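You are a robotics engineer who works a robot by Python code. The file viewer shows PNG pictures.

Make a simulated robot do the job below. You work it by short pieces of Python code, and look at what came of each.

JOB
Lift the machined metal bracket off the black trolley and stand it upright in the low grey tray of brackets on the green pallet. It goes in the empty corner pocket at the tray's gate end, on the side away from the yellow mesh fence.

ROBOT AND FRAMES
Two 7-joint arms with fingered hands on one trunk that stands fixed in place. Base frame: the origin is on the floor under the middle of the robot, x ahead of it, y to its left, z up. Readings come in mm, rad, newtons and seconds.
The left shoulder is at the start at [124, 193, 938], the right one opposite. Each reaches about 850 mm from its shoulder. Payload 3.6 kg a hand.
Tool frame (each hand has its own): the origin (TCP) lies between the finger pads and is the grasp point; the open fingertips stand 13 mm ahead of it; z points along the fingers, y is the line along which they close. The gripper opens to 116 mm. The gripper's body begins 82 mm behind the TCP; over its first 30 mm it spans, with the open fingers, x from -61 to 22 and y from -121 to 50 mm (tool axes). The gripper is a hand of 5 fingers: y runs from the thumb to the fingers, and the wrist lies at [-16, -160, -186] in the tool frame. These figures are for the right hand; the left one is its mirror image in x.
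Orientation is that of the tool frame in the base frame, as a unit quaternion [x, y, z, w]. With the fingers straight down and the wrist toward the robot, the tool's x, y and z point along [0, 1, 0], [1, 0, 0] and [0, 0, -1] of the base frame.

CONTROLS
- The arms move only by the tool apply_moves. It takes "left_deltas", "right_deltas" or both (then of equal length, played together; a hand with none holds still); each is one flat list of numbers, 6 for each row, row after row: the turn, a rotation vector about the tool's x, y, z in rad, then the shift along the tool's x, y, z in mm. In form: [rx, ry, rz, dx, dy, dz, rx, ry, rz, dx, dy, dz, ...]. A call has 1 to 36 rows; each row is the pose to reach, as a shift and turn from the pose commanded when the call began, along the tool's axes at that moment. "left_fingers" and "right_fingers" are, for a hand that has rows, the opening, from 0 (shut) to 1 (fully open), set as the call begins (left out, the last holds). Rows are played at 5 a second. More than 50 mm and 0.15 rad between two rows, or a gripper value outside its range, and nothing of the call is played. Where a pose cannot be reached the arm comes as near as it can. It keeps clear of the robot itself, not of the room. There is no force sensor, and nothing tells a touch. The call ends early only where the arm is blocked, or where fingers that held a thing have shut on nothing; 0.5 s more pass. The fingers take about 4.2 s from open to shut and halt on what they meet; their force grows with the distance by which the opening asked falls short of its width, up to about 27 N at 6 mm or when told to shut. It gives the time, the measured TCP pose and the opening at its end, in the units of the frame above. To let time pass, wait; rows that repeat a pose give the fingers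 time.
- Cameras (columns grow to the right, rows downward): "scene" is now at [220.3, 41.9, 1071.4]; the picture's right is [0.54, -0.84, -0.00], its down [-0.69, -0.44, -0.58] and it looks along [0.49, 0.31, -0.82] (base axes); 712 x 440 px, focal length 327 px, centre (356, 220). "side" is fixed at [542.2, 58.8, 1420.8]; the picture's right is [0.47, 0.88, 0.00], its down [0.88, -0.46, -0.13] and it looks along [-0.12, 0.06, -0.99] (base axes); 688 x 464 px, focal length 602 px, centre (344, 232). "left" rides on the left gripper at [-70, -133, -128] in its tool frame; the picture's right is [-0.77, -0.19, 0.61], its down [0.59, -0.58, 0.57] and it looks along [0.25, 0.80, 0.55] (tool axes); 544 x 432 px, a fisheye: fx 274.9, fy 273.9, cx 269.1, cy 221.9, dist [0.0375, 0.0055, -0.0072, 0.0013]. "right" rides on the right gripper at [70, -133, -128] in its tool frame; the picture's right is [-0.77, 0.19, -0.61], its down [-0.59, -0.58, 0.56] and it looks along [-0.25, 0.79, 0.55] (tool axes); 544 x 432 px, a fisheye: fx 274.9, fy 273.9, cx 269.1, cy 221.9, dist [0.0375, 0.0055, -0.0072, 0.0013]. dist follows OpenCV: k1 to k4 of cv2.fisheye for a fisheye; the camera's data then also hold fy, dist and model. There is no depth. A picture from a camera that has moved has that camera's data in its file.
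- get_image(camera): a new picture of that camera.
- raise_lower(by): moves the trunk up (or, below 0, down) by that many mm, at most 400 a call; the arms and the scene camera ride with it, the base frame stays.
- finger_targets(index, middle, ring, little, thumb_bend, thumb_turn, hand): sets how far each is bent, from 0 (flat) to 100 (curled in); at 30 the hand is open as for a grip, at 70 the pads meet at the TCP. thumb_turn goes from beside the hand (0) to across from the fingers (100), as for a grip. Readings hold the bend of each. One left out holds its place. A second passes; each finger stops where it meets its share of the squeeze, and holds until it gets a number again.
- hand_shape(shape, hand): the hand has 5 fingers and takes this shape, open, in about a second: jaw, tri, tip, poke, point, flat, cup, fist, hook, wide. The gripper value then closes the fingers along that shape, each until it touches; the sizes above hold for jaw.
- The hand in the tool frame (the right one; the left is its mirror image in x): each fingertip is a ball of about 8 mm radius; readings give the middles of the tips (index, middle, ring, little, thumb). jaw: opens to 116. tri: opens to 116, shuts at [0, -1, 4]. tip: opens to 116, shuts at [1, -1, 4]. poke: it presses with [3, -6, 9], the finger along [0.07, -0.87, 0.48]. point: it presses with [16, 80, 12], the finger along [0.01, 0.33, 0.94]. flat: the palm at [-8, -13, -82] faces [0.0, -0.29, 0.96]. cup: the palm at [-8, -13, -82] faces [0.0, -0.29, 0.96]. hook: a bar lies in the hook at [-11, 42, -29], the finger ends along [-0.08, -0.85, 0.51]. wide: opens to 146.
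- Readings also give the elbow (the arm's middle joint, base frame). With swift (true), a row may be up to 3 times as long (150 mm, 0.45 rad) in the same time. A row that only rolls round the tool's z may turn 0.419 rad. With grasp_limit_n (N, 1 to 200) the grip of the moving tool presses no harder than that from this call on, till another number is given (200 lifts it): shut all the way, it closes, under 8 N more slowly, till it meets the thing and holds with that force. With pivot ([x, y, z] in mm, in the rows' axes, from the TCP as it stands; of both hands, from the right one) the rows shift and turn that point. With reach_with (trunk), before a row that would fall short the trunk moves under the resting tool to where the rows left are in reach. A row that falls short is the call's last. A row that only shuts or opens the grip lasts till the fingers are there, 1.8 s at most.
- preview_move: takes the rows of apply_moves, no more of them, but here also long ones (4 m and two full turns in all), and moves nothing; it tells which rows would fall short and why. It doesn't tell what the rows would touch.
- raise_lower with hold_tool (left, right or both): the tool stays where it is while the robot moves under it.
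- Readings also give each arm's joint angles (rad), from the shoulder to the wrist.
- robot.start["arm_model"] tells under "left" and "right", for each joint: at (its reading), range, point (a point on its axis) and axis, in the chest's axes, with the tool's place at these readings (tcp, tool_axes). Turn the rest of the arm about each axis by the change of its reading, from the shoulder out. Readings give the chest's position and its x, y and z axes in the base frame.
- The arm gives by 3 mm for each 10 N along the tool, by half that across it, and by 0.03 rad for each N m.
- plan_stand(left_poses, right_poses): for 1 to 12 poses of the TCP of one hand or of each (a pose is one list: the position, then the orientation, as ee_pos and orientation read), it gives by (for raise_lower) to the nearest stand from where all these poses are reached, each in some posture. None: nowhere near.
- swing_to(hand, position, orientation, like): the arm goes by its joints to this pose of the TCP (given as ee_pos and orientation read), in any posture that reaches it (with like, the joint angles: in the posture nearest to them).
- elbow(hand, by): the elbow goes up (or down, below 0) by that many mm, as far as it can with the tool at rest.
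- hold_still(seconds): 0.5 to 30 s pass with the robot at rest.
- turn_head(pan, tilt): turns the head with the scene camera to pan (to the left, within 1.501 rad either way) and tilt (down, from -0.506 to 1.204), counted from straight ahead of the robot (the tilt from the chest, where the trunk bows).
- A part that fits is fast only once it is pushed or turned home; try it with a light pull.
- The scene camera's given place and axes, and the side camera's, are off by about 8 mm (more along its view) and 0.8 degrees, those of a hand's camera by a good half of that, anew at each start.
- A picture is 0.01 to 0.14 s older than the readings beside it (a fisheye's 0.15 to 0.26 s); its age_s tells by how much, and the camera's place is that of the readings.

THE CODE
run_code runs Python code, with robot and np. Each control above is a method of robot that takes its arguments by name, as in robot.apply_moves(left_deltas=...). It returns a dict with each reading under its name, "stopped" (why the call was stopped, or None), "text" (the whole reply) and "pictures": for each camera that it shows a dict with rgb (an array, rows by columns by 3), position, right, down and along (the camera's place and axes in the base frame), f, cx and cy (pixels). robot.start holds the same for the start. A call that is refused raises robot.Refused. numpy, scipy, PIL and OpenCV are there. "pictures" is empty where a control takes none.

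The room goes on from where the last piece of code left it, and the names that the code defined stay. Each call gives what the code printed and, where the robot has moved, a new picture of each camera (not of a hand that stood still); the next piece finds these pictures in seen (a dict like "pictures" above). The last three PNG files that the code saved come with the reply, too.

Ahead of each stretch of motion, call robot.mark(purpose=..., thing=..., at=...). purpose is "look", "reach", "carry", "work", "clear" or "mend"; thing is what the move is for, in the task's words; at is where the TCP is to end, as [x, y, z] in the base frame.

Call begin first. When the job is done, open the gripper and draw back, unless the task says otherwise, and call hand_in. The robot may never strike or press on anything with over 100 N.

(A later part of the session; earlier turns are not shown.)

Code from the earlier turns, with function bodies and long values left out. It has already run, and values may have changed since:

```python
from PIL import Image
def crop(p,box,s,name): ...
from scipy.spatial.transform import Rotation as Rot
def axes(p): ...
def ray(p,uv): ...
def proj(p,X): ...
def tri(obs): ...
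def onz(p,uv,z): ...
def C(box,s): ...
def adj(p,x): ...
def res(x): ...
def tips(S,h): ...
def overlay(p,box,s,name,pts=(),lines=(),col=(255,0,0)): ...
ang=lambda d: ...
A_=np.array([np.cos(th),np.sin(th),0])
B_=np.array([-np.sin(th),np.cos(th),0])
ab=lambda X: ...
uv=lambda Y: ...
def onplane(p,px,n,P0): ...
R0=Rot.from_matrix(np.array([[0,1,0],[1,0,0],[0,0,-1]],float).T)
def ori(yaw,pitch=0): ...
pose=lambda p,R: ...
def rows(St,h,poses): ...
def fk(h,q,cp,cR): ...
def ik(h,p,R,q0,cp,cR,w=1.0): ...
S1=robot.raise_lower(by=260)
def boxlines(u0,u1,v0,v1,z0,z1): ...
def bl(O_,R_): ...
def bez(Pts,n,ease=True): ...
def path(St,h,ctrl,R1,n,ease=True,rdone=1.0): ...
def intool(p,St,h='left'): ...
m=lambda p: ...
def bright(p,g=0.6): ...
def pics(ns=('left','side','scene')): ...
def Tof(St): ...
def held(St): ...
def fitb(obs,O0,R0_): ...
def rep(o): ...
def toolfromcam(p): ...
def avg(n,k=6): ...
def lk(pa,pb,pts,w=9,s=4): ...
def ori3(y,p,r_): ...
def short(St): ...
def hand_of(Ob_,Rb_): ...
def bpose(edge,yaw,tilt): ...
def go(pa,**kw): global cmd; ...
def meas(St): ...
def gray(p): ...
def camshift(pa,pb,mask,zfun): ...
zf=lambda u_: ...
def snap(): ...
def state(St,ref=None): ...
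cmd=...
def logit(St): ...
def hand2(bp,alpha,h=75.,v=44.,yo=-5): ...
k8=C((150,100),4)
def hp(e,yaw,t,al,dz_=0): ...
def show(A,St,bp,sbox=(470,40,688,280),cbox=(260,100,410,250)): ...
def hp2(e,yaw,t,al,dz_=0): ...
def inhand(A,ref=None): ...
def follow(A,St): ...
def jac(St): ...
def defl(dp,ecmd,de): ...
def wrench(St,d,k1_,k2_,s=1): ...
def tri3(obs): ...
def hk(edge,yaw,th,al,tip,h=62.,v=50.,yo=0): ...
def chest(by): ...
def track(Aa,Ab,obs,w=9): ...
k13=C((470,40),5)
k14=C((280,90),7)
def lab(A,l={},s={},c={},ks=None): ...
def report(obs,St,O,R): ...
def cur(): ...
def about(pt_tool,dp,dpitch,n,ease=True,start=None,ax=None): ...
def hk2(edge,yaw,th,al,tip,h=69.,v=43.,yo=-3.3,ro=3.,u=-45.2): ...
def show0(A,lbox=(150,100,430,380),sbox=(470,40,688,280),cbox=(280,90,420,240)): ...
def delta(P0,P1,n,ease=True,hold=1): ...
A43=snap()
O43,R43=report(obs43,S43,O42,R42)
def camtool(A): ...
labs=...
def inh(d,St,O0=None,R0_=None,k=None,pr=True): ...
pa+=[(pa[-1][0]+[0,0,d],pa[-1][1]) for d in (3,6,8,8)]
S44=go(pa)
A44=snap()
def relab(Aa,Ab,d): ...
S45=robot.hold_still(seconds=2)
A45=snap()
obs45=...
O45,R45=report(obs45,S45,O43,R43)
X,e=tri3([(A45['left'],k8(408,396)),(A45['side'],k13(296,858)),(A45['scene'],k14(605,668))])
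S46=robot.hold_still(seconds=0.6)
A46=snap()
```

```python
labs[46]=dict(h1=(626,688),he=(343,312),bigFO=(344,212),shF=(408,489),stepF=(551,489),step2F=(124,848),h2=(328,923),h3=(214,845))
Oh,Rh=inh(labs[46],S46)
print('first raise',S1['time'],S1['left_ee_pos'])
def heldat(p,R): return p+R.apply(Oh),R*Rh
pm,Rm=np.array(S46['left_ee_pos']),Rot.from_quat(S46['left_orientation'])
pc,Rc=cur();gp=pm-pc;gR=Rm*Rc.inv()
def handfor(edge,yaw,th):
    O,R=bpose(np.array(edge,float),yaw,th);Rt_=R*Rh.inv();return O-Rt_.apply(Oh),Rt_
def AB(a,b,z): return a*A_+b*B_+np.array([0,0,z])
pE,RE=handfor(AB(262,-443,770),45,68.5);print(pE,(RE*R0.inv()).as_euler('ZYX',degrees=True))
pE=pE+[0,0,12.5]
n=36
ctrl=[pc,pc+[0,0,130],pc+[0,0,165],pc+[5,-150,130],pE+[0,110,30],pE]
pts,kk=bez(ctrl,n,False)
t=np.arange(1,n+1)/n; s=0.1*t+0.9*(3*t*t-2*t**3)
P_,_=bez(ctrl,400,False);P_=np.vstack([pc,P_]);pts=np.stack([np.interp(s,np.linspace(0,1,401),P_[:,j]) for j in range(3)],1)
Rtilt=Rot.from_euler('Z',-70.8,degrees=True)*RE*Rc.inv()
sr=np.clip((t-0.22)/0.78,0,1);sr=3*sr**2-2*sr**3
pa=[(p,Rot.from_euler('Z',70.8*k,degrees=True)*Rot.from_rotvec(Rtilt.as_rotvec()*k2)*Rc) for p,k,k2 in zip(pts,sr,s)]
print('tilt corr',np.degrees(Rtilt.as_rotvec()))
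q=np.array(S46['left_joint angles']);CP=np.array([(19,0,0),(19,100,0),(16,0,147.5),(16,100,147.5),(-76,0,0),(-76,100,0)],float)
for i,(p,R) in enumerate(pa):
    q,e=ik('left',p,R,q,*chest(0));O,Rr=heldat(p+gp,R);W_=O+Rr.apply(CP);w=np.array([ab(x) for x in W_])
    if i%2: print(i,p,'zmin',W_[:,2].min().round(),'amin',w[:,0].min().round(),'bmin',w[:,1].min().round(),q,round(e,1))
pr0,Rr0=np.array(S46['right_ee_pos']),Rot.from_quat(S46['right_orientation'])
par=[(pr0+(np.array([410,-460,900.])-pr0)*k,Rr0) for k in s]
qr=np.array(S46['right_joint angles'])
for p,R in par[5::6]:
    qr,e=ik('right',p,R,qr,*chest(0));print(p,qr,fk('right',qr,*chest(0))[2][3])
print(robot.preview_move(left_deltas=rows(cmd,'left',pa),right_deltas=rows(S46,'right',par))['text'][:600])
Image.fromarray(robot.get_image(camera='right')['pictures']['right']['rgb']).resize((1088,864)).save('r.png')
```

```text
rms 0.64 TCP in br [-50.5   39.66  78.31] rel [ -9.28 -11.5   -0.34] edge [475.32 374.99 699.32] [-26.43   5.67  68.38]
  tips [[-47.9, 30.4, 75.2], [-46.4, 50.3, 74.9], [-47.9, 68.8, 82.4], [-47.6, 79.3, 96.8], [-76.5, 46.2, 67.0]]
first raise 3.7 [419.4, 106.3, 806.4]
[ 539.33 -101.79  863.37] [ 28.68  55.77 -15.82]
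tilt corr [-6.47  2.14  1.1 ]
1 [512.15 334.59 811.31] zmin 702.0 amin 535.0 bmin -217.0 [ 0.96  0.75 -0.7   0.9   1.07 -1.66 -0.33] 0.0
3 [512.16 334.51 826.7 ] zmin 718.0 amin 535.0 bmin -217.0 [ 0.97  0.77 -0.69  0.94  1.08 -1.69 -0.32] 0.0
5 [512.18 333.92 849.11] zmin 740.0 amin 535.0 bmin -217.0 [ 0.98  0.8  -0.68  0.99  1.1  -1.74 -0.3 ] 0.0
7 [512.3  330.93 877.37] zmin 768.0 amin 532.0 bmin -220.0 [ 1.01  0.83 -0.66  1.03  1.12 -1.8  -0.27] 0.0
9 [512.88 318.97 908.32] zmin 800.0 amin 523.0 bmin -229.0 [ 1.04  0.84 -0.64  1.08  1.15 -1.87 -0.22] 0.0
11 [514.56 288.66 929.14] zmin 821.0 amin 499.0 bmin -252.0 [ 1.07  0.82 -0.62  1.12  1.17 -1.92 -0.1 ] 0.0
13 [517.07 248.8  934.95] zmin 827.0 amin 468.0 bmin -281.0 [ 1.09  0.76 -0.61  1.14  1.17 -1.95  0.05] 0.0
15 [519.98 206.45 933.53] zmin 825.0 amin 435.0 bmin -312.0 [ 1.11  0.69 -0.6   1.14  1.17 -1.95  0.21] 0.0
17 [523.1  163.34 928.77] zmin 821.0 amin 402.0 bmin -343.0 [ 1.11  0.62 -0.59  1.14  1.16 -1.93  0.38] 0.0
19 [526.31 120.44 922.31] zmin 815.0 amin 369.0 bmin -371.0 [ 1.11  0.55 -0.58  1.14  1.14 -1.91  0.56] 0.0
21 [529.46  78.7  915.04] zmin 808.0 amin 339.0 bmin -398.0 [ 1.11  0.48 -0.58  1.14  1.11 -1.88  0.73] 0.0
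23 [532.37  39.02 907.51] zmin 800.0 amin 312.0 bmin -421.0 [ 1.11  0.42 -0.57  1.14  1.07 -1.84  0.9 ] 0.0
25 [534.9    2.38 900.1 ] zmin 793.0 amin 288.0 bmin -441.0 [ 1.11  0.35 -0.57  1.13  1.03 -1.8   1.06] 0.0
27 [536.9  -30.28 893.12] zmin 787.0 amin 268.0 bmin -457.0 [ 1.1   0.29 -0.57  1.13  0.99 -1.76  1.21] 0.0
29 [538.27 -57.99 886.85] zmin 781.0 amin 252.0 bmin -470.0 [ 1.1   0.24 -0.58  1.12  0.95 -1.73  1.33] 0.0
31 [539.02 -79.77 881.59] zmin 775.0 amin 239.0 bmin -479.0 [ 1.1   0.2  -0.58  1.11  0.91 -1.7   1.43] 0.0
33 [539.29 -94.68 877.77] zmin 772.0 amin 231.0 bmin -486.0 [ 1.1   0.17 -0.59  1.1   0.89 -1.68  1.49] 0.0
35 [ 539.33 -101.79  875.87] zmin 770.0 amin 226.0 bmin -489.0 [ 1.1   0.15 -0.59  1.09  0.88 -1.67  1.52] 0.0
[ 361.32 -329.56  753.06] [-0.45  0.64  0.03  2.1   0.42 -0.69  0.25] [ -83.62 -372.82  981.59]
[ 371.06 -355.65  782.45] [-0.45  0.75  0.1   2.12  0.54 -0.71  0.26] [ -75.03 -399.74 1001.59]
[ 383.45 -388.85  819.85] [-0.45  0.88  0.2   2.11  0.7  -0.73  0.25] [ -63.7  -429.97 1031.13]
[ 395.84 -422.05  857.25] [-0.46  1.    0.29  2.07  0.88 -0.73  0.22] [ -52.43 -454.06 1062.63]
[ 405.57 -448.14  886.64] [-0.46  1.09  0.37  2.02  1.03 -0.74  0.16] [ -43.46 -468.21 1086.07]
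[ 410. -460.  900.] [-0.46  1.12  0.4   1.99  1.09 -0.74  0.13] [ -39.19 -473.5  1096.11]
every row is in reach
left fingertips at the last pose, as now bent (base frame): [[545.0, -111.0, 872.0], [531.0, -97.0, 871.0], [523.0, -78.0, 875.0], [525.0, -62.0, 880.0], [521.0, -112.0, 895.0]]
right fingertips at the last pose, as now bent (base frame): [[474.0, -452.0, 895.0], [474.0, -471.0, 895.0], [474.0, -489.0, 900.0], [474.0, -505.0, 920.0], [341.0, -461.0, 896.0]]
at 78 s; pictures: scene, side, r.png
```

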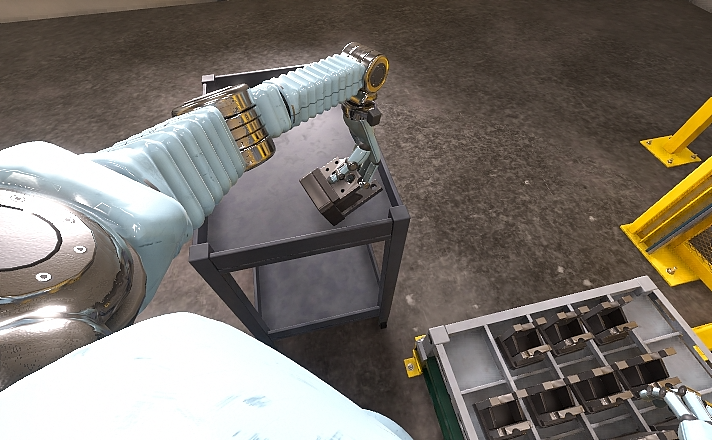

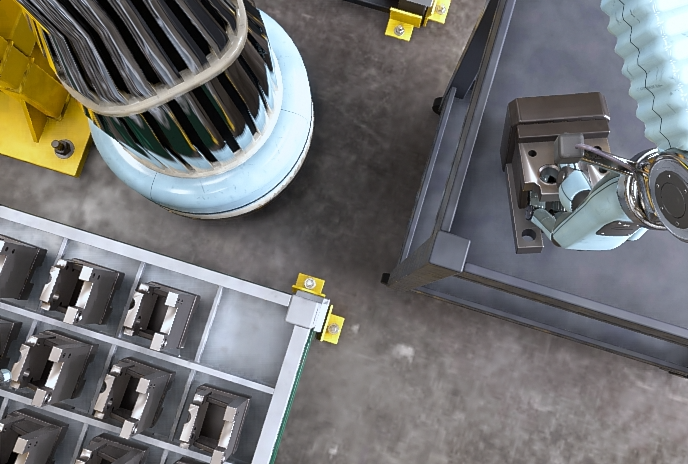

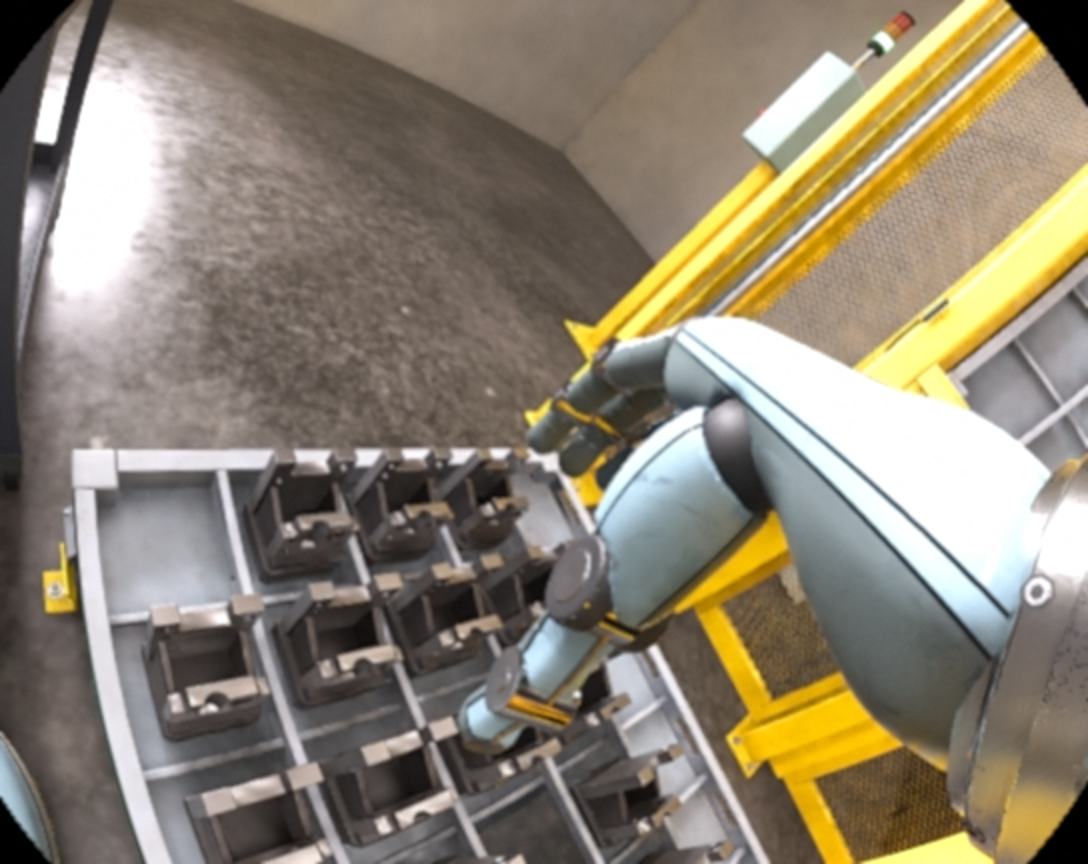

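```python
ctrl=[pc,pc+[0,0,120],pc+[0,0,130],pc+[5,-130,105],pE+[0,110,20],pE]
P_,_=bez(ctrl,400,False);P_=np.vstack([pc,P_]);pts=np.stack([np.interp(s,np.linspace(0,1,401),P_[:,j]) for j in range(3)],1)
pa=[(p,Rot.from_euler('Z',70.8*k,degrees=True)*Rc) for p,k in zip(pts,sr)]
q=np.array(S46['left_joint angles']);ok=True
for i,(p,R) in enumerate(pa):
    q,e=ik('left',p,R,q,*chest(0));O,Rr=heldat(p+gp,R);W_=O+Rr.apply(CP);w=np.array([ab(x) for x in W_])
    if (w[:,0].min()<527 or w[:,1].min()<-233) and i<26 and W_[:,2].min()<775: ok=False
    if 5<i<26 and i%2: print(i,p,'zmin',W_[:,2].min().round(),'amin',w[:,0].min().round(),'bmin',w[:,1].min().round(),q[5].round(2),round(e,1))
par=[(pr0+(np.array([470,-420,895.])-pr0)*k,Rr0) for k in s]
qr=np.array(S46['right_joint angles'])
for p,R in par[5::6]: qr,e=ik('right',p,R,qr,*chest(0))
print('right elbow',fk('right',qr,*chest(0))[2][3])
tx=robot.preview_move(left_deltas=rows(cmd,'left',pa),right_deltas=rows(S46,'right',par))['text'];print(tx[:40],ok)
if ok and tx.startswith('every row is in reach'):
    robot.mark(purpose='carry',thing='machined metal bracket',at=[545.,-90.,352.])
    S47=go(pa,right_deltas=rows(S46,'right',par));meas(S47);A47=snap()
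    labs[47]=relab(A46,A47,labs[46]);print({k:np.round(np.array(v)-labs[46][k],1) for k,v in labs[47].items()});inh(labs[47],S47)
    crop(bright(A47['left']),(150,100,430,380),4,'a.png');print(S47['text'])
```

```text
7 [512.37 329.94 874.57] zmin 765.0 amin 532.0 bmin -220.0 -1.8 0.0
9 [513.33 312.46 900.82] zmin 792.0 amin 519.0 bmin -233.0 -1.86 0.0
11 [515.45 278.4  911.6 ] zmin 802.0 amin 493.0 bmin -259.0 -1.9 0.0
13 [518.09 239.51 913.04] zmin 804.0 amin 463.0 bmin -288.0 -1.92 0.0
15 [521.01 198.7  911.03] zmin 802.0 amin 431.0 bmin -317.0 -1.92 0.0
17 [524.08 157.03 907.54] zmin 798.0 amin 399.0 bmin -346.0 -1.92 0.0
19 [527.18 115.41 903.4 ] zmin 794.0 amin 367.0 bmin -374.0 -1.9 0.0
21 [530.16  74.79 899.03] zmin 790.0 amin 337.0 bmin -399.0 -1.88 0.0
23 [532.89  36.1  894.65] zmin 785.0 amin 311.0 bmin -421.0 -1.86 0.0
25 [535.23   0.3  890.4 ] zmin 781.0 amin 287.0 bmin -440.0 -1.83 0.0
right elbow [  23.79 -462.45 1048.73]
every row is in reach
left fingertips at True
{'time': 82.6, 'stopped': 'stopped in row 19 (left hand): the arm was blocked; the commanded pose is now the measured one', 'left_ee_pos': [517.4, 183.1, 891.9], 'left_gripper_width': 18.6, 'left_shape': 'fingers', 'left_bend': [70.0, 72.0, 73.0, 74.0, 55.0, 100.0]} [-16.89  56.36  -6.04]
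[[-8.9, 6.0, 4.9], [10.8, 2.0, 4.0], [29.1, -1.3, -4.6], [40.2, -0.8, -18.0], [0.8, -26.4, 6.3]]
cmd [ 539.33 -101.79  875.87] [37.46 58.05 -4.03]
measured [518.05 183.   892.46] [-16.88  56.41  -6.06] give [-21.28 284.78  16.59] [-54.34  -1.64  -2.04]
{'h1': array([  7.2, -12. ]), 'he': array([  4.4, -11.2]), 'bigFO': array([-66.5, -34. ]), 'shF': array([13. , -6.3]), 'stepF': array([ 6.8, -7.2]), 'step2F': array([   9.6, -108.7]), 'h2': array([12.2, -5.4]), 'h3': array([13. , -2.4])}
rms 7.4 TCP in br [-58.73  40.88  78.57] rel [-8.64 -6.71 -0.93] edge [485.65 206.21 788.19] [-8.74  4.88 63.1 ]
  tips [[-53.6, 31.0, 74.5], [-54.7, 51.1, 74.7], [-56.1, 70.0, 82.5], [-55.4, 81.3, 95.7], [-83.8, 45.4, 69.2]]
time: 82.6
left_ee_pos: [517.4, 183.1, 891.9]
left_orientation: [0.692, 0.544, -0.318, -0.351]
left_gripper_width: 18.6
left_shape: fingers
left_bend: [70.0, 72.0, 73.0, 74.0, 55.0, 100.0]
left_fingertips: [[-8.9, 6.0, 4.9], [10.8, 2.0, 4.0], [29.1, -1.3, -4.6], [40.2, -0.8, -18.0], [0.8, -26.4, 6.3]]
left_joint angles: [1.101, 0.705, -0.773, 1.183, 1.241, -1.794, 0.354]
left_elbow: [330.3, 322.9, 1112.7]
right_ee_pos: [408.4, -362.2, 809.1]
right_orientation: [0.706, 0.708, -0.003, 0.0]
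right_gripper_width: 115.9
right_shape: jaw
right_bend: [30.0, 30.0, 30.0, 30.0, 30.0, 98.0]
right_fingertips: [[8.5, 65.9, 5.0], [-9.9, 66.3, 5.3], [-27.6, 65.6, -0.6], [-43.5, 66.2, -20.1], [0.1, -66.6, 4.8]]
right_joint angles: [-0.339, 0.805, 0.124, 2.101, 0.6, -0.805, 0.279]
right_elbow: [-45.0, -418.4, 1000.4]
left joints allow a turn about the tool's z of: [0.698, -1.222]
right joints allow a turn about the tool's z of: [3.84, -0.349]
trunk travel left (down, up): [-397.0, 366.0]
chest position: [28.4, 2.0, 1205.0]
chest axes: [[0.9964, 0.0015, -0.0844], [-0.0017, 1.0, -0.0026], [0.0844, 0.0027, 0.9964]]
head pan, tilt: [0.567, 0.956]
stopped in row 19 (left hand): the arm was blocked; the commanded pose is now the measured one
at 83 s; pictures: scene, right, left, side, a.png
```

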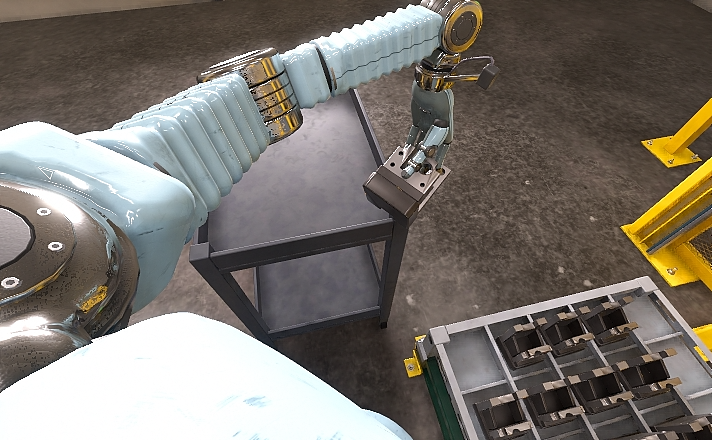

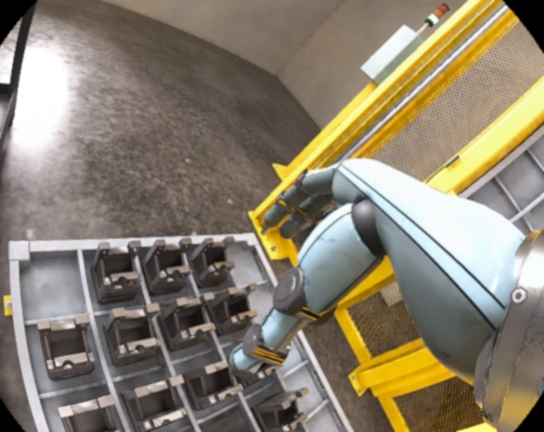

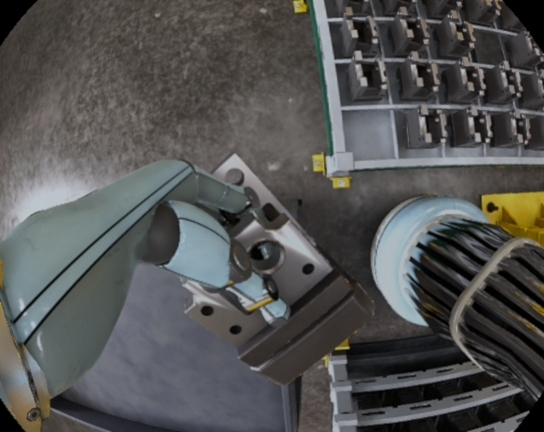

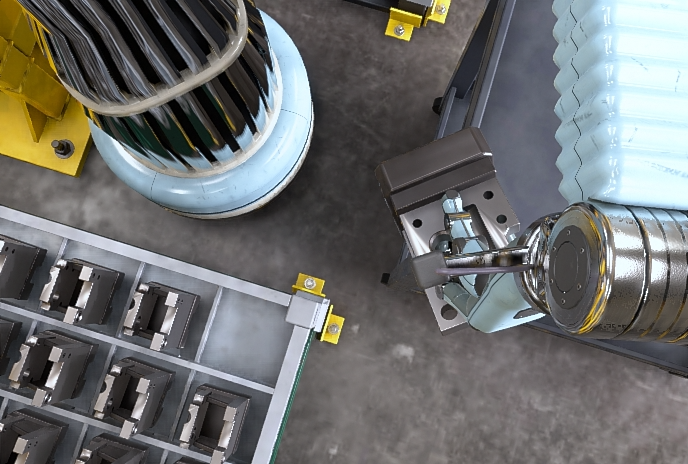

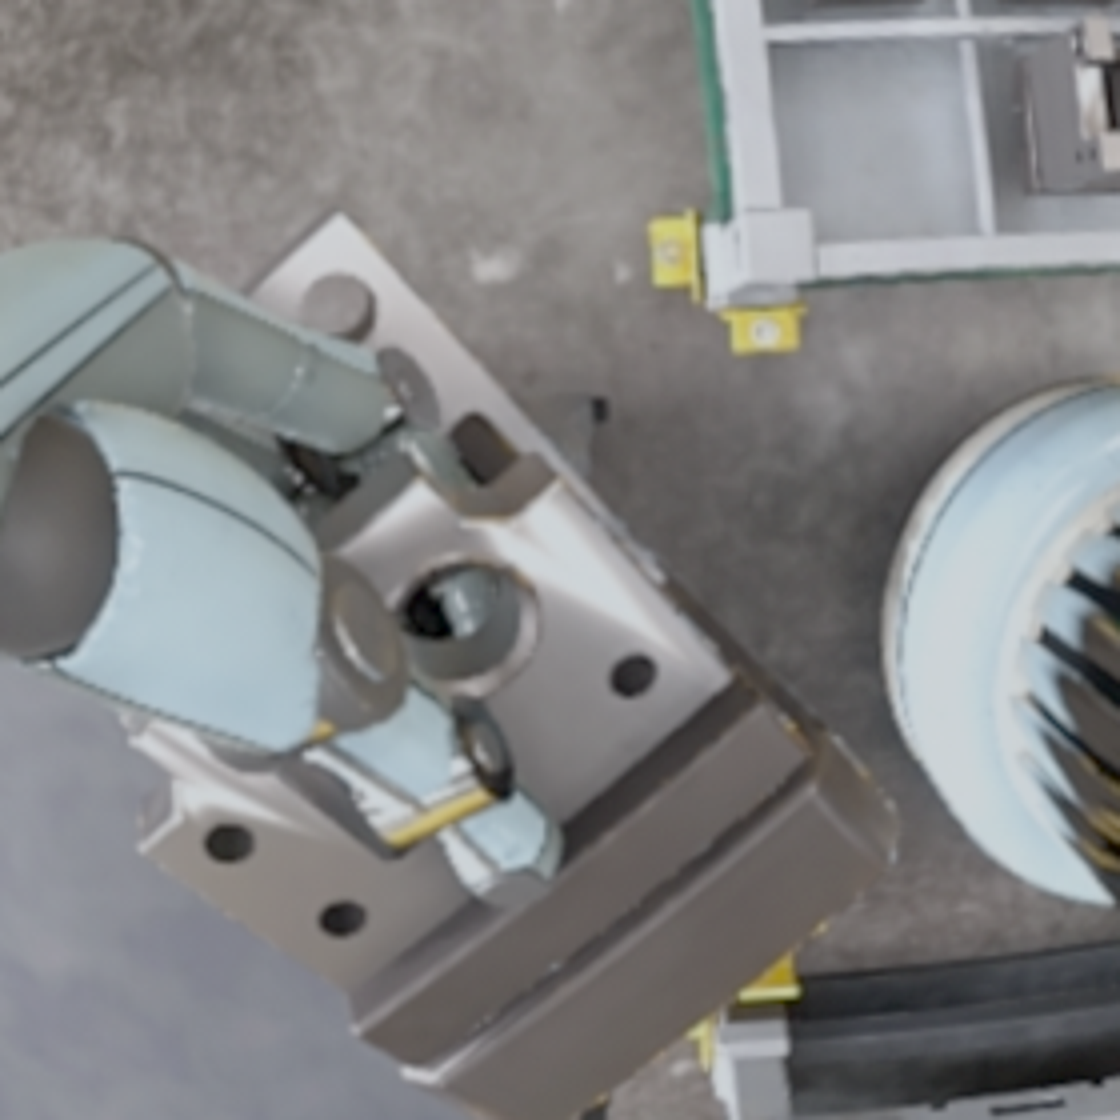

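```python
labs[47]=dict(h1=(633,676),he=(339,307),bigFO=(340,210),shF=(419,478),stepF=(556,480),step2F=(140,850),h2=(341,918),h3=(229,843))
Oh,Rh=inh(labs[47],S47)
import re,json
def getcmd(St,h='left'):
    T=np.array(St[h+'_fingertips']);W_=[];L_=[]
    for d in ([0,0,0],[30.3,0,0],[0,30.3,0],[0,0,30.3],[-30.6,0,0],[0,-30.6,0],[0,0,-30.6]):
        tx=robot.preview_move(**{h+'_deltas':[0,0,0]+d})['text'];m=re.search(r'base frame\): (\[\[.*?\]\])',tx)
        W_.append(np.array(json.loads(m.group(1))));L_.append(T+d)
    W_=np.vstack(W_);L_=np.vstack(L_);R,_=Rot.align_vectors(W_-W_.mean(0),L_-L_.mean(0))
    return W_.mean(0)-R.apply(L_.mean(0)),R
p_,R_=getcmd(S47);print('commanded',p_,(R_*R0.inv()).as_euler('ZYX',degrees=True))
for i in range(13,20): print(i+1,pa[i][0],(pa[i][1]*R0.inv()).as_euler('ZYX',degrees=True),par[i][0])
O,Rr=heldat(np.array(S47['left_ee_pos']),Rot.from_quat(S47['left_orientation']));print(np.array([ab(x) for x in O+Rr.apply(CP)]))
overlay(bright(A47['scene'],0.8),(330,120,480,270),7,'c.png',[],bl(O,Rr))
```

```text
rms 0.51 TCP in br [-52.02  41.44  78.93] rel [-10.82 -10.33   0.19] edge [475.84 208.11 797.07] [-7.44  6.5  66.73]
  tips [[-47.0, 31.4, 75.2], [-47.4, 51.6, 75.4], [-48.6, 70.4, 83.3], [-48.5, 81.6, 96.6], [-76.3, 46.9, 68.0]]
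commanded [517.64 178.85 896.98] [-16.49  57.04  -4.38]
14 [518.09 239.51 913.04] [-24.82  58.05  -4.03] [ 395.51 -352.62  792.71]
15 [519.53 219.28 912.3 ] [-22.1   58.05  -4.03] [ 399.9  -356.6   798.75]
16 [521.01 198.7  911.03] [-19.12  58.05  -4.03] [ 404.37 -360.64  804.89]
17 [522.54 177.92 909.41] [-15.91  58.05  -4.03] [ 408.9  -364.73  811.1 ]
18 [524.08 157.03 907.54] [-12.52  58.05  -4.03] [ 413.45 -368.85  817.35]
19 [525.64 136.16 905.52] [-8.96 58.05 -4.03] [ 418.   -372.97  823.6 ]
20 [527.18 115.41 903.4 ] [-5.3  58.05 -4.03] [ 422.53 -377.06  829.81]
[[ 444.25 -219.59  791.41]
 [ 523.01 -159.02  802.73]
 [ 520.65 -330.28  852.04]
 [ 599.41 -269.71  863.36]
 [ 413.54 -195.87  878.12]
 [ 492.3  -135.3   889.44]]
at 83 s; pictures: scene, side, c.png
```

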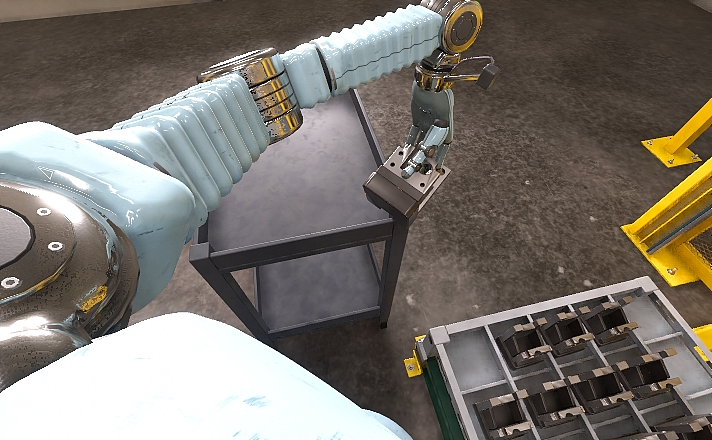

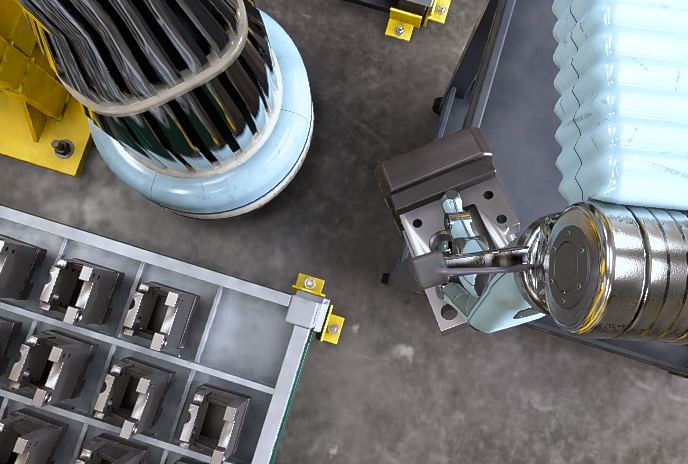

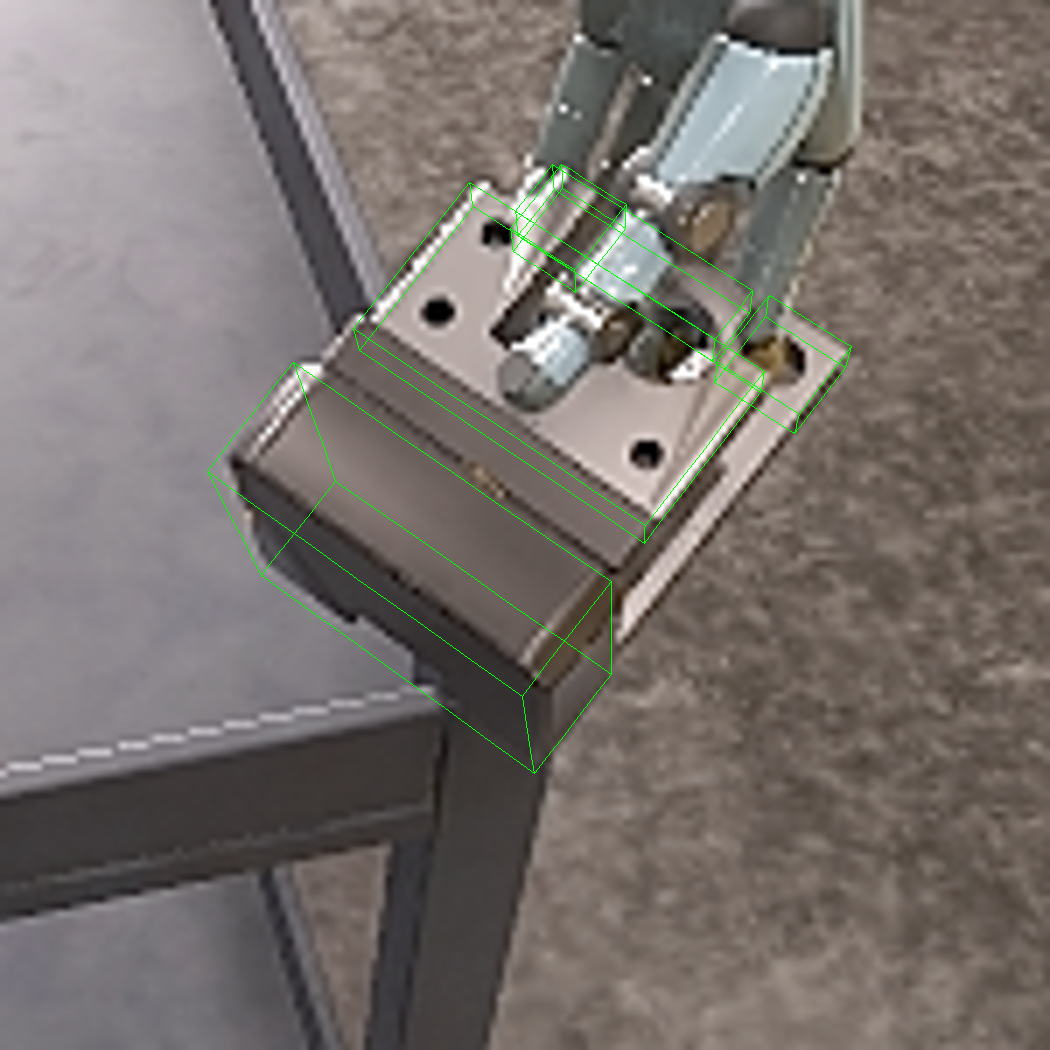

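```python
def sync(St):
    global cmd
    p,R=getcmd(St);cmd={'left_ee_pos':p,'left_orientation':R.as_quat()};print('commanded',p,(R*R0.inv()).as_euler('ZYX',degrees=True))
cmd={'left_ee_pos':p_,'left_orientation':R_.as_quat()}
pc,Rc=cur();n=36;t=np.arange(1,n+1)/n
def trap(t,a=0.2):
    v=1/(1-a);return np.where(t<a,0.5*v*t*t/a,np.where(t>1-a,1-0.5*v*(1-t)**2/a,v*(t-a/2)))
s=trap(t);Vb=Rot.from_euler('Z',-7.4,degrees=True).apply([0,1,0])
pE=np.array([541,-102,872.])
pa=[(pc+(pE-pc)*np.array([k,k,k*k]),Rot.from_euler('Z',52.4*k,degrees=True)*Rot.from_rotvec(Vb*np.radians(2.3)*min(1,3*k))*Rc) for k in s]
pr0=np.array(S47['right_ee_pos']);Rr0=Rot.from_quat(S47['right_orientation'])
par=[(pr0+(np.array([470,-420,895.])-pr0)*k,Rr0) for k in s]
tx=robot.preview_move(left_deltas=rows(cmd,'left',pa),right_deltas=rows(S47,'right',par))['text'];print(tx[:200])
if tx.startswith('every row is in reach'):
    S48=go(pa,right_deltas=rows(S47,'right',par))
    if S48['stopped']: sync(S48)
    meas(S48);A48=snap()
    d={k:labs[47][k] for k in ('h1','h2','h3','shF','stepF')}
    labs[48]=relab(A47,A48,d);print({k:np.round(np.array(v)-labs[47][k],1) for k,v in labs[48].items()})
    crop(bright(A48['left']),(150,100,430,380),4,'a.png');print(S48['text'])
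```

```text
every row is in reach
left fingertips at the last pose, as now bent (base frame): [[548.0, -110.0, 866.0], [534.0, -95.0, 869.0], [527.0, -77.0, 875.0], [529.0, -61.0, 882.0], [528.0, -112.0, 893.0]]

{'time': 89.0, 'stopped': 'stopped in row 30 (left hand): the arm was blocked; the commanded pose is now the measured one', 'left_ee_pos': [537.3, -60.1, 862.6], 'left_gripper_width': 18.6, 'left_shape': 'fingers', 'left_bend': [70.0, 72.0, 73.0, 74.0, 55.0, 100.0]} [27.62 57.95 -5.89]
[[-10.4, 6.4, 5.3], [10.8, 2.3, 4.3], [29.1, -1.3, -4.6], [40.2, -0.8, -18.0], [0.4, -24.6, 5.3]]
cmd [ 541. -102.  872.] [35.3  59.31 -5.09]
commanded [535.5  -61.59 867.11] [27.72 58.83 -5.11]
measured [538.21 -59.91 862.07] [27.65 57.97 -5.87] give [ 2.71  1.68 -5.04] [-0.07 -0.86 -0.76]
{'h1': array([ 4.1, -5.3]), 'h2': array([10.5, -0.2]), 'h3': array([8.6, 2.5]), 'shF': array([-2. , -2.2]), 'stepF': array([-17.3,   5.1])}
time: 89.0
left_ee_pos: [537.3, -60.1, 862.6]
left_orientation: [0.431, 0.76, -0.437, -0.212]
left_gripper_width: 18.6
left_shape: fingers
left_bend: [70.0, 72.0, 73.0, 74.0, 55.0, 100.0]
left_fingertips: [[-10.4, 6.4, 5.3], [10.8, 2.3, 4.3], [29.1, -1.3, -4.6], [40.2, -0.8, -18.0], [0.4, -24.6, 5.3]]
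left_joint angles: [1.192, 0.232, -0.744, 0.937, 1.072, -1.662, 1.307]
left_elbow: [349.2, 178.3, 1088.5]
right_ee_pos: [461.2, -413.1, 881.6]
right_orientation: [0.707, 0.708, -0.002, -0.001]
right_gripper_width: 115.9
right_shape: jaw
right_bend: [30.0, 30.0, 30.0, 30.0, 30.0, 98.0]
right_fingertips: [[8.5, 65.9, 5.0], [-9.9, 66.3, 5.3], [-27.6, 65.6, -0.6], [-43.5, 66.2, -20.1], [0.1, -66.6, 4.8]]
right_joint angles: [-0.192, 1.016, 0.216, 1.995, 0.867, -0.887, 0.251]
right_elbow: [12.7, -461.2, 1044.8]
left joints allow a turn about the tool's z of: [1.571, -0.175]
right joints allow a turn about the tool's z of: [2.967, -1.745]
trunk travel left (down, up): [-397.0, 366.0]
chest position: [28.5, 0.5, 1203.4]
chest axes: [[0.9964, 0.0006, -0.0849], [-0.0006, 1.0, -0.0003], [0.0849, 0.0003, 0.9964]]
head pan, tilt: [0.567, 0.956]
stopped in row 30 (left hand): the arm was blocked; the commanded pose is now the measured one
at 89 s; pictures: scene, right, left, side, a.png
```

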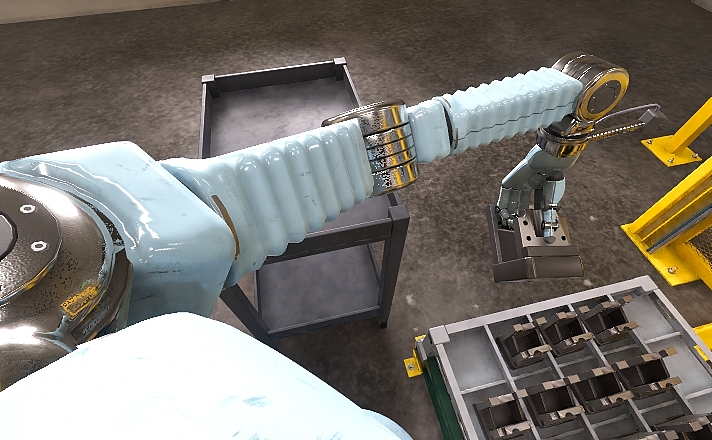

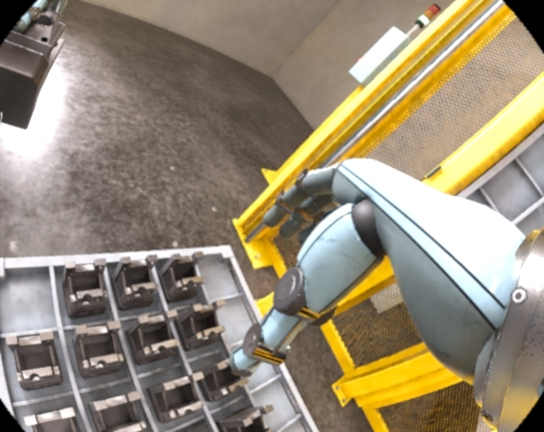

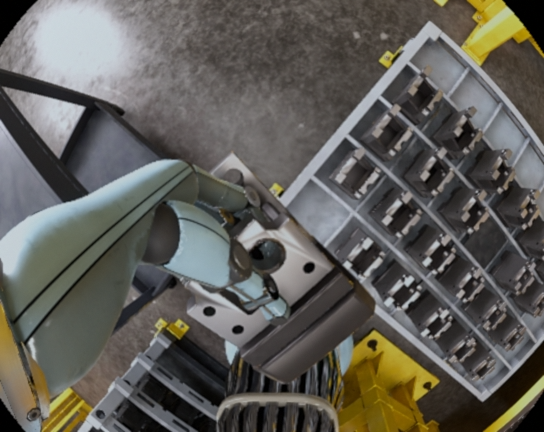

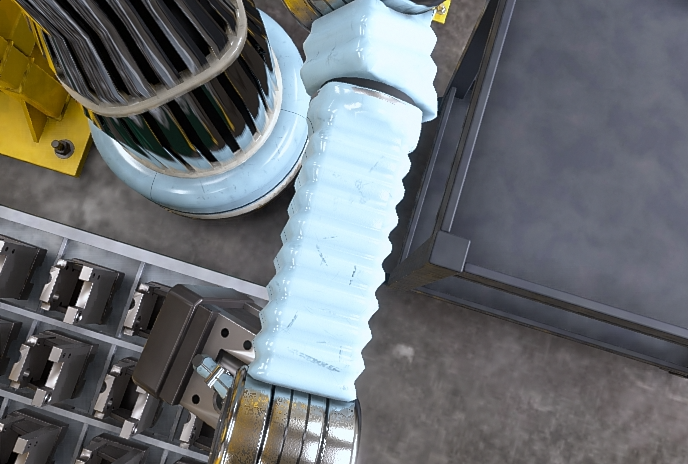

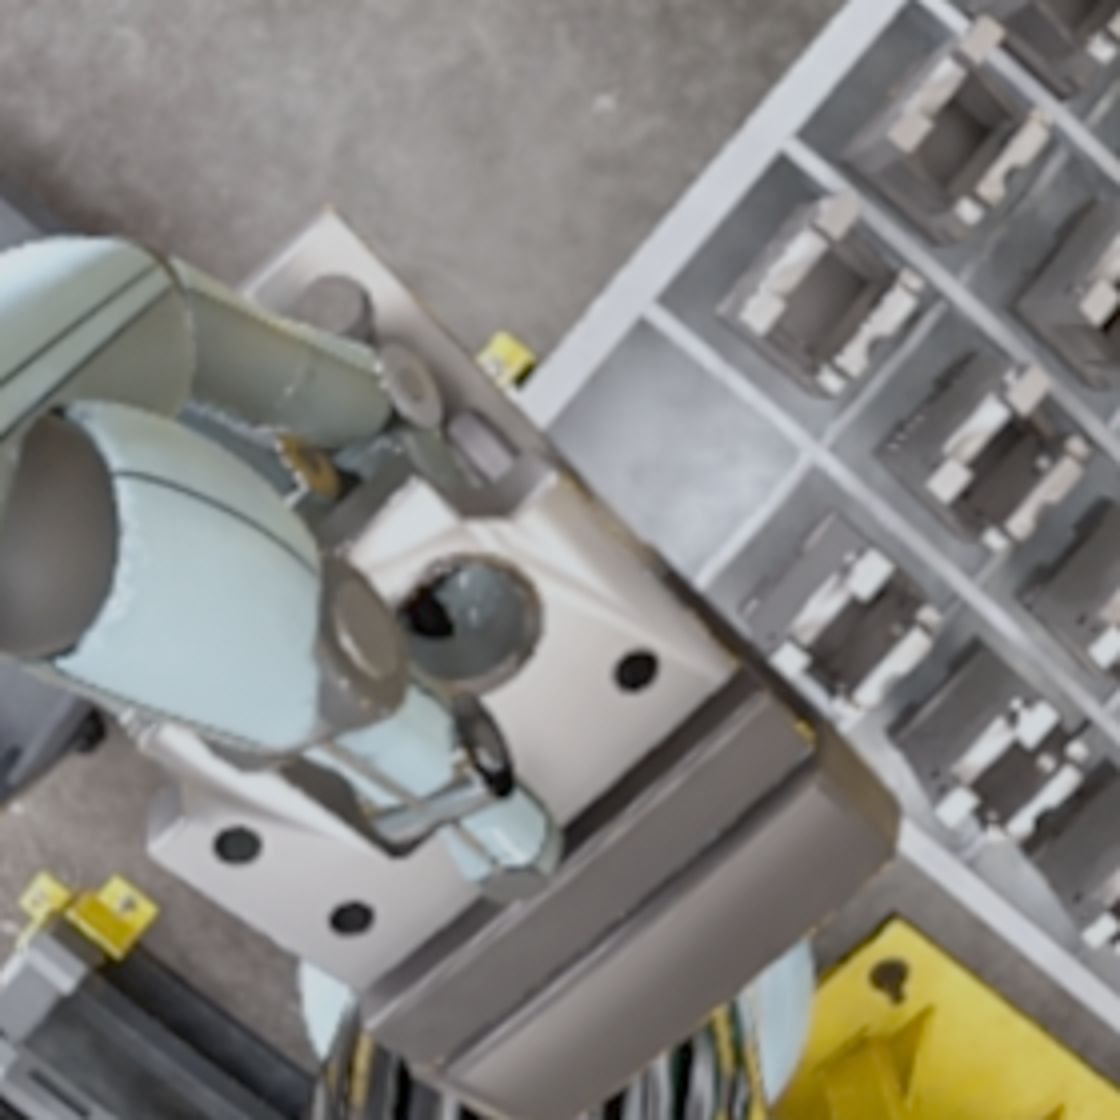

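```python
labs[48]=dict(h1=(637,670),he=(335,308),bigFO=(330,211),shF=(418,477),stepF=(557,474),step2F=(150,850),h2=(351,918),h3=(238,845))
Oh,Rh=inh(labs[48],S48)
seq=[(262,300,67),(275,266,60),(298,257,50),(308,257,40),(308,257,28)]
PS=[handfor(AB(a,-443,z),45,th) for a,z,th in seq]
Ru=PS[-1][1];O,Rr=bpose(AB(308,-443,257),45,0);PS.append((O+Rr.apply([-72,41,86]),Ru));PS.append((PS[-1][0]+[0,0,90],Ru))
print(robot.plan_stand(left_poses=[pose(*x) for x in PS])['text'][:300])
for x in PS: print(x[0],(x[1]*R0.inv()).as_euler('ZYX',degrees=True),robot.plan_stand(left_poses=[pose(*x)]).get('by'))
for by in (-320,-360,-397):
    q=np.array(S48['left_joint angles']);print(by)
    for p,R in PS+[handfor(AB(308,-443,257),45,th) for th in (20,10,0)]:
        q,e=ik('left',p,R,q,*chest(by));print('  ',q,round(e,1))
```

```text
rms 0.66 TCP in br [-52.71  42.29  79.39] rel [-11.57  -9.79   1.35] edge [488.9  -73.67 767.85] [38.12  6.88 67.83]
  tips [[-47.7, 30.8, 75.0], [-47.6, 52.4, 75.8], [-49.0, 71.1, 84.4], [-48.7, 82.1, 97.9], [-75.5, 47.5, 70.0]]
by: -300.0
[ 535.83 -101.58  397.03] [ 24.69  55.31 -17.57] -300.0
[ 536.42 -100.98  367.8 ] [ 27.59  48.69 -13.9 ] -300.0
[539.83 -97.57 362.96] [ 30.26  39.07 -10.06] -300.0
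[ 533.73 -103.67  363.91] [31.9  29.37 -7.15] -300.0
[ 518.07 -119.33  360.76] [33.03 17.65 -4.32] -300.0
[ 473.05 -166.17  343.  ] [33.03 17.65 -4.32] -300.0
[ 473.05 -166.17  433.  ] [33.03 17.65 -4.32] -300.0
-320
   [ 1.06  0.28 -0.76  1.34  0.75 -1.44  1.59] 0.0
   [ 1.05  0.25 -0.84  1.31  0.61 -1.39  1.64] 0.0
   [ 1.06  0.23 -0.93  1.35  0.44 -1.44  1.75] 0.0
   [ 1.07  0.17 -1.03  1.37  0.27 -1.53  1.86] 0.0
   [ 1.09  0.05 -1.17  1.29  0.08 -1.64  1.98] 0.0
   [ 1.06 -0.11 -1.24  1.14  0.03 -1.63  2.06] 0.0
   [ 1.13 -0.06 -1.16  1.44  0.08 -1.91  2.  ] 0.0
   [ 1.1  -0.05 -1.27  1.17 -0.02 -1.69  2.05] 0.0
   [ 1.1  -0.21 -1.37  0.92 -0.12 -1.71  2.12] 0.0
   [ 1.12 -0.4  -1.57  0.57 -0.08 -1.67  2.24] 8.4
-360
   [ 1.09  0.32 -0.72  1.51  0.75 -1.57  1.66] 0.0
   [ 1.08  0.3  -0.8   1.49  0.61 -1.53  1.7 ] 0.0
   [ 1.1   0.27 -0.9   1.52  0.45 -1.59  1.79] 0.0
   [ 1.13  0.22 -1.01  1.53  0.29 -1.68  1.89] 0.0
   [ 1.15  0.1  -1.16  1.46  0.12 -1.79  1.99] 0.0
   [ 1.13 -0.06 -1.23  1.33  0.06 -1.78  2.07] 0.0
   [ 1.35  0.01 -1.26  1.57  0.34 -2.01  2.19] 0.0
   [ 1.3   0.04 -1.41  1.36  0.23 -1.83  2.2 ] 0.0
   [ 1.3  -0.12 -1.52  1.16  0.14 -1.88  2.24] 0.0
   [ 1.26 -0.32 -1.63  0.82  0.07 -1.86  2.26] 0.0
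-397
   [ 1.13  0.34 -0.67  1.65  0.76 -1.69  1.72] 0.0
   [ 1.13  0.32 -0.77  1.63  0.63 -1.65  1.75] 0.0
   [ 1.15  0.3  -0.87  1.66  0.48 -1.71  1.83] 0.0
   [ 1.19  0.25 -0.99  1.67  0.33 -1.8   1.91] 0.0
   [ 1.23  0.13 -1.15  1.6   0.16 -1.92  2.01] 0.0
   [ 1.2  -0.03 -1.23  1.47  0.11 -1.92  2.09] 0.0
   [ 1.63  0.08 -1.39  1.67  0.67 -2.01  2.44] 0.0
   [ 1.57  0.1  -1.57  1.51  0.54 -1.87  2.42] 0.0
   [ 1.56 -0.08 -1.67  1.32  0.48 -1.96  2.45] 0.0
   [ 1.51 -0.26 -1.79  1.05  0.43 -1.99  2.43] 0.0
at 89 s; pictures: scene, side
```

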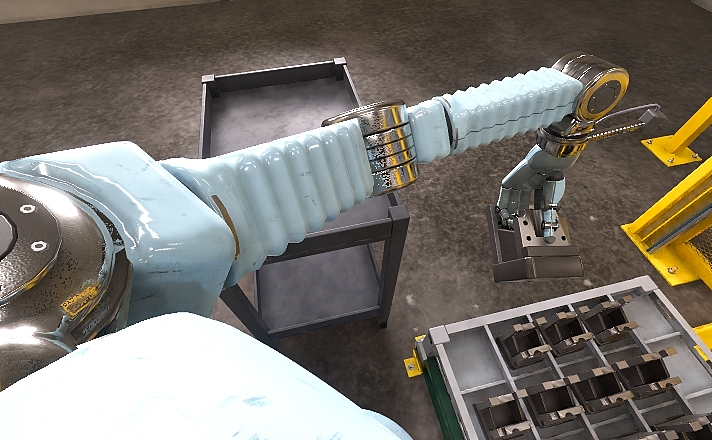

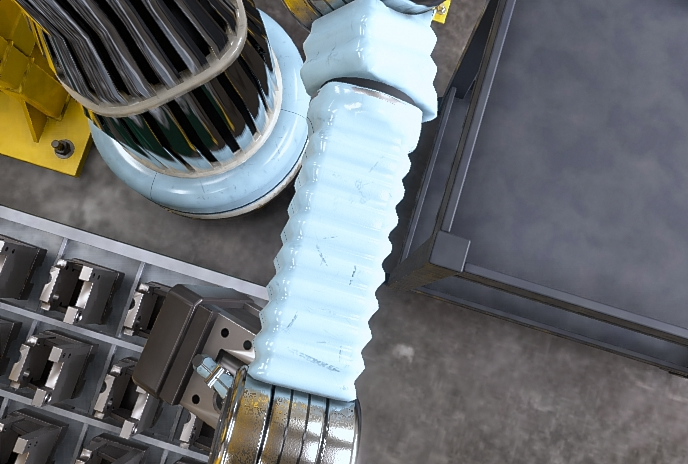

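```python
robot.mark(purpose='carry',thing='machined metal bracket',at=[535.,-102.,363.])
S49=robot.raise_lower(by=-320);print(S49['text']);sync(S49);meas(S49);A49=snap()
crop(bright(A49['left']),(150,100,430,380),4,'a.png')
```

```text
time: 93.5
left_ee_pos: [535.1, -64.3, 535.2]
left_orientation: [0.432, 0.759, -0.438, -0.213]
left_gripper_width: 18.5
left_shape: fingers
left_bend: [70.0, 72.0, 73.0, 74.0, 55.0, 100.0]
left_fingertips: [[-10.4, 6.4, 5.3], [10.8, 2.3, 4.3], [29.1, -1.3, -4.6], [40.2, -0.8, -18.0], [1.2, -24.9, 5.8]]
left_joint angles: [1.19, 0.298, -0.504, 1.606, 0.84, -1.986, 1.559]
left_elbow: [399.0, 201.1, 665.5]
right_ee_pos: [459.3, -413.4, 560.9]
right_orientation: [0.707, 0.707, -0.003, -0.003]
right_gripper_width: 115.9
right_shape: jaw
right_bend: [30.0, 30.0, 30.0, 30.0, 30.0, 98.0]
right_fingertips: [[8.5, 65.9, 5.0], [-9.9, 66.3, 5.3], [-27.6, 65.6, -0.6], [-43.5, 66.2, -20.1], [0.1, -66.6, 4.8]]
right_joint angles: [-0.419, 0.969, 0.585, 2.251, 0.916, -0.71, 0.278]
right_elbow: [10.3, -456.1, 775.9]
trunk travel left (down, up): [-77.0, 686.0]
chest position: [136.2, -0.5, 884.0]
chest axes: [[0.8946, 0.0003, -0.4468], [0.0, 1.0, 0.0008], [0.4468, -0.0007, 0.8946]]
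head pan, tilt: [0.567, 0.956]
commanded [535.59 -61.73 546.97] [27.87 58.65 -5.01]
measured [534.93 -64.11 536.15] [27.38 58.13 -6.16] give [ -0.66  -2.38 -10.82] [-0.5  -0.52 -1.15]
at 93 s; pictures: scene, right, left, side, a.png
```

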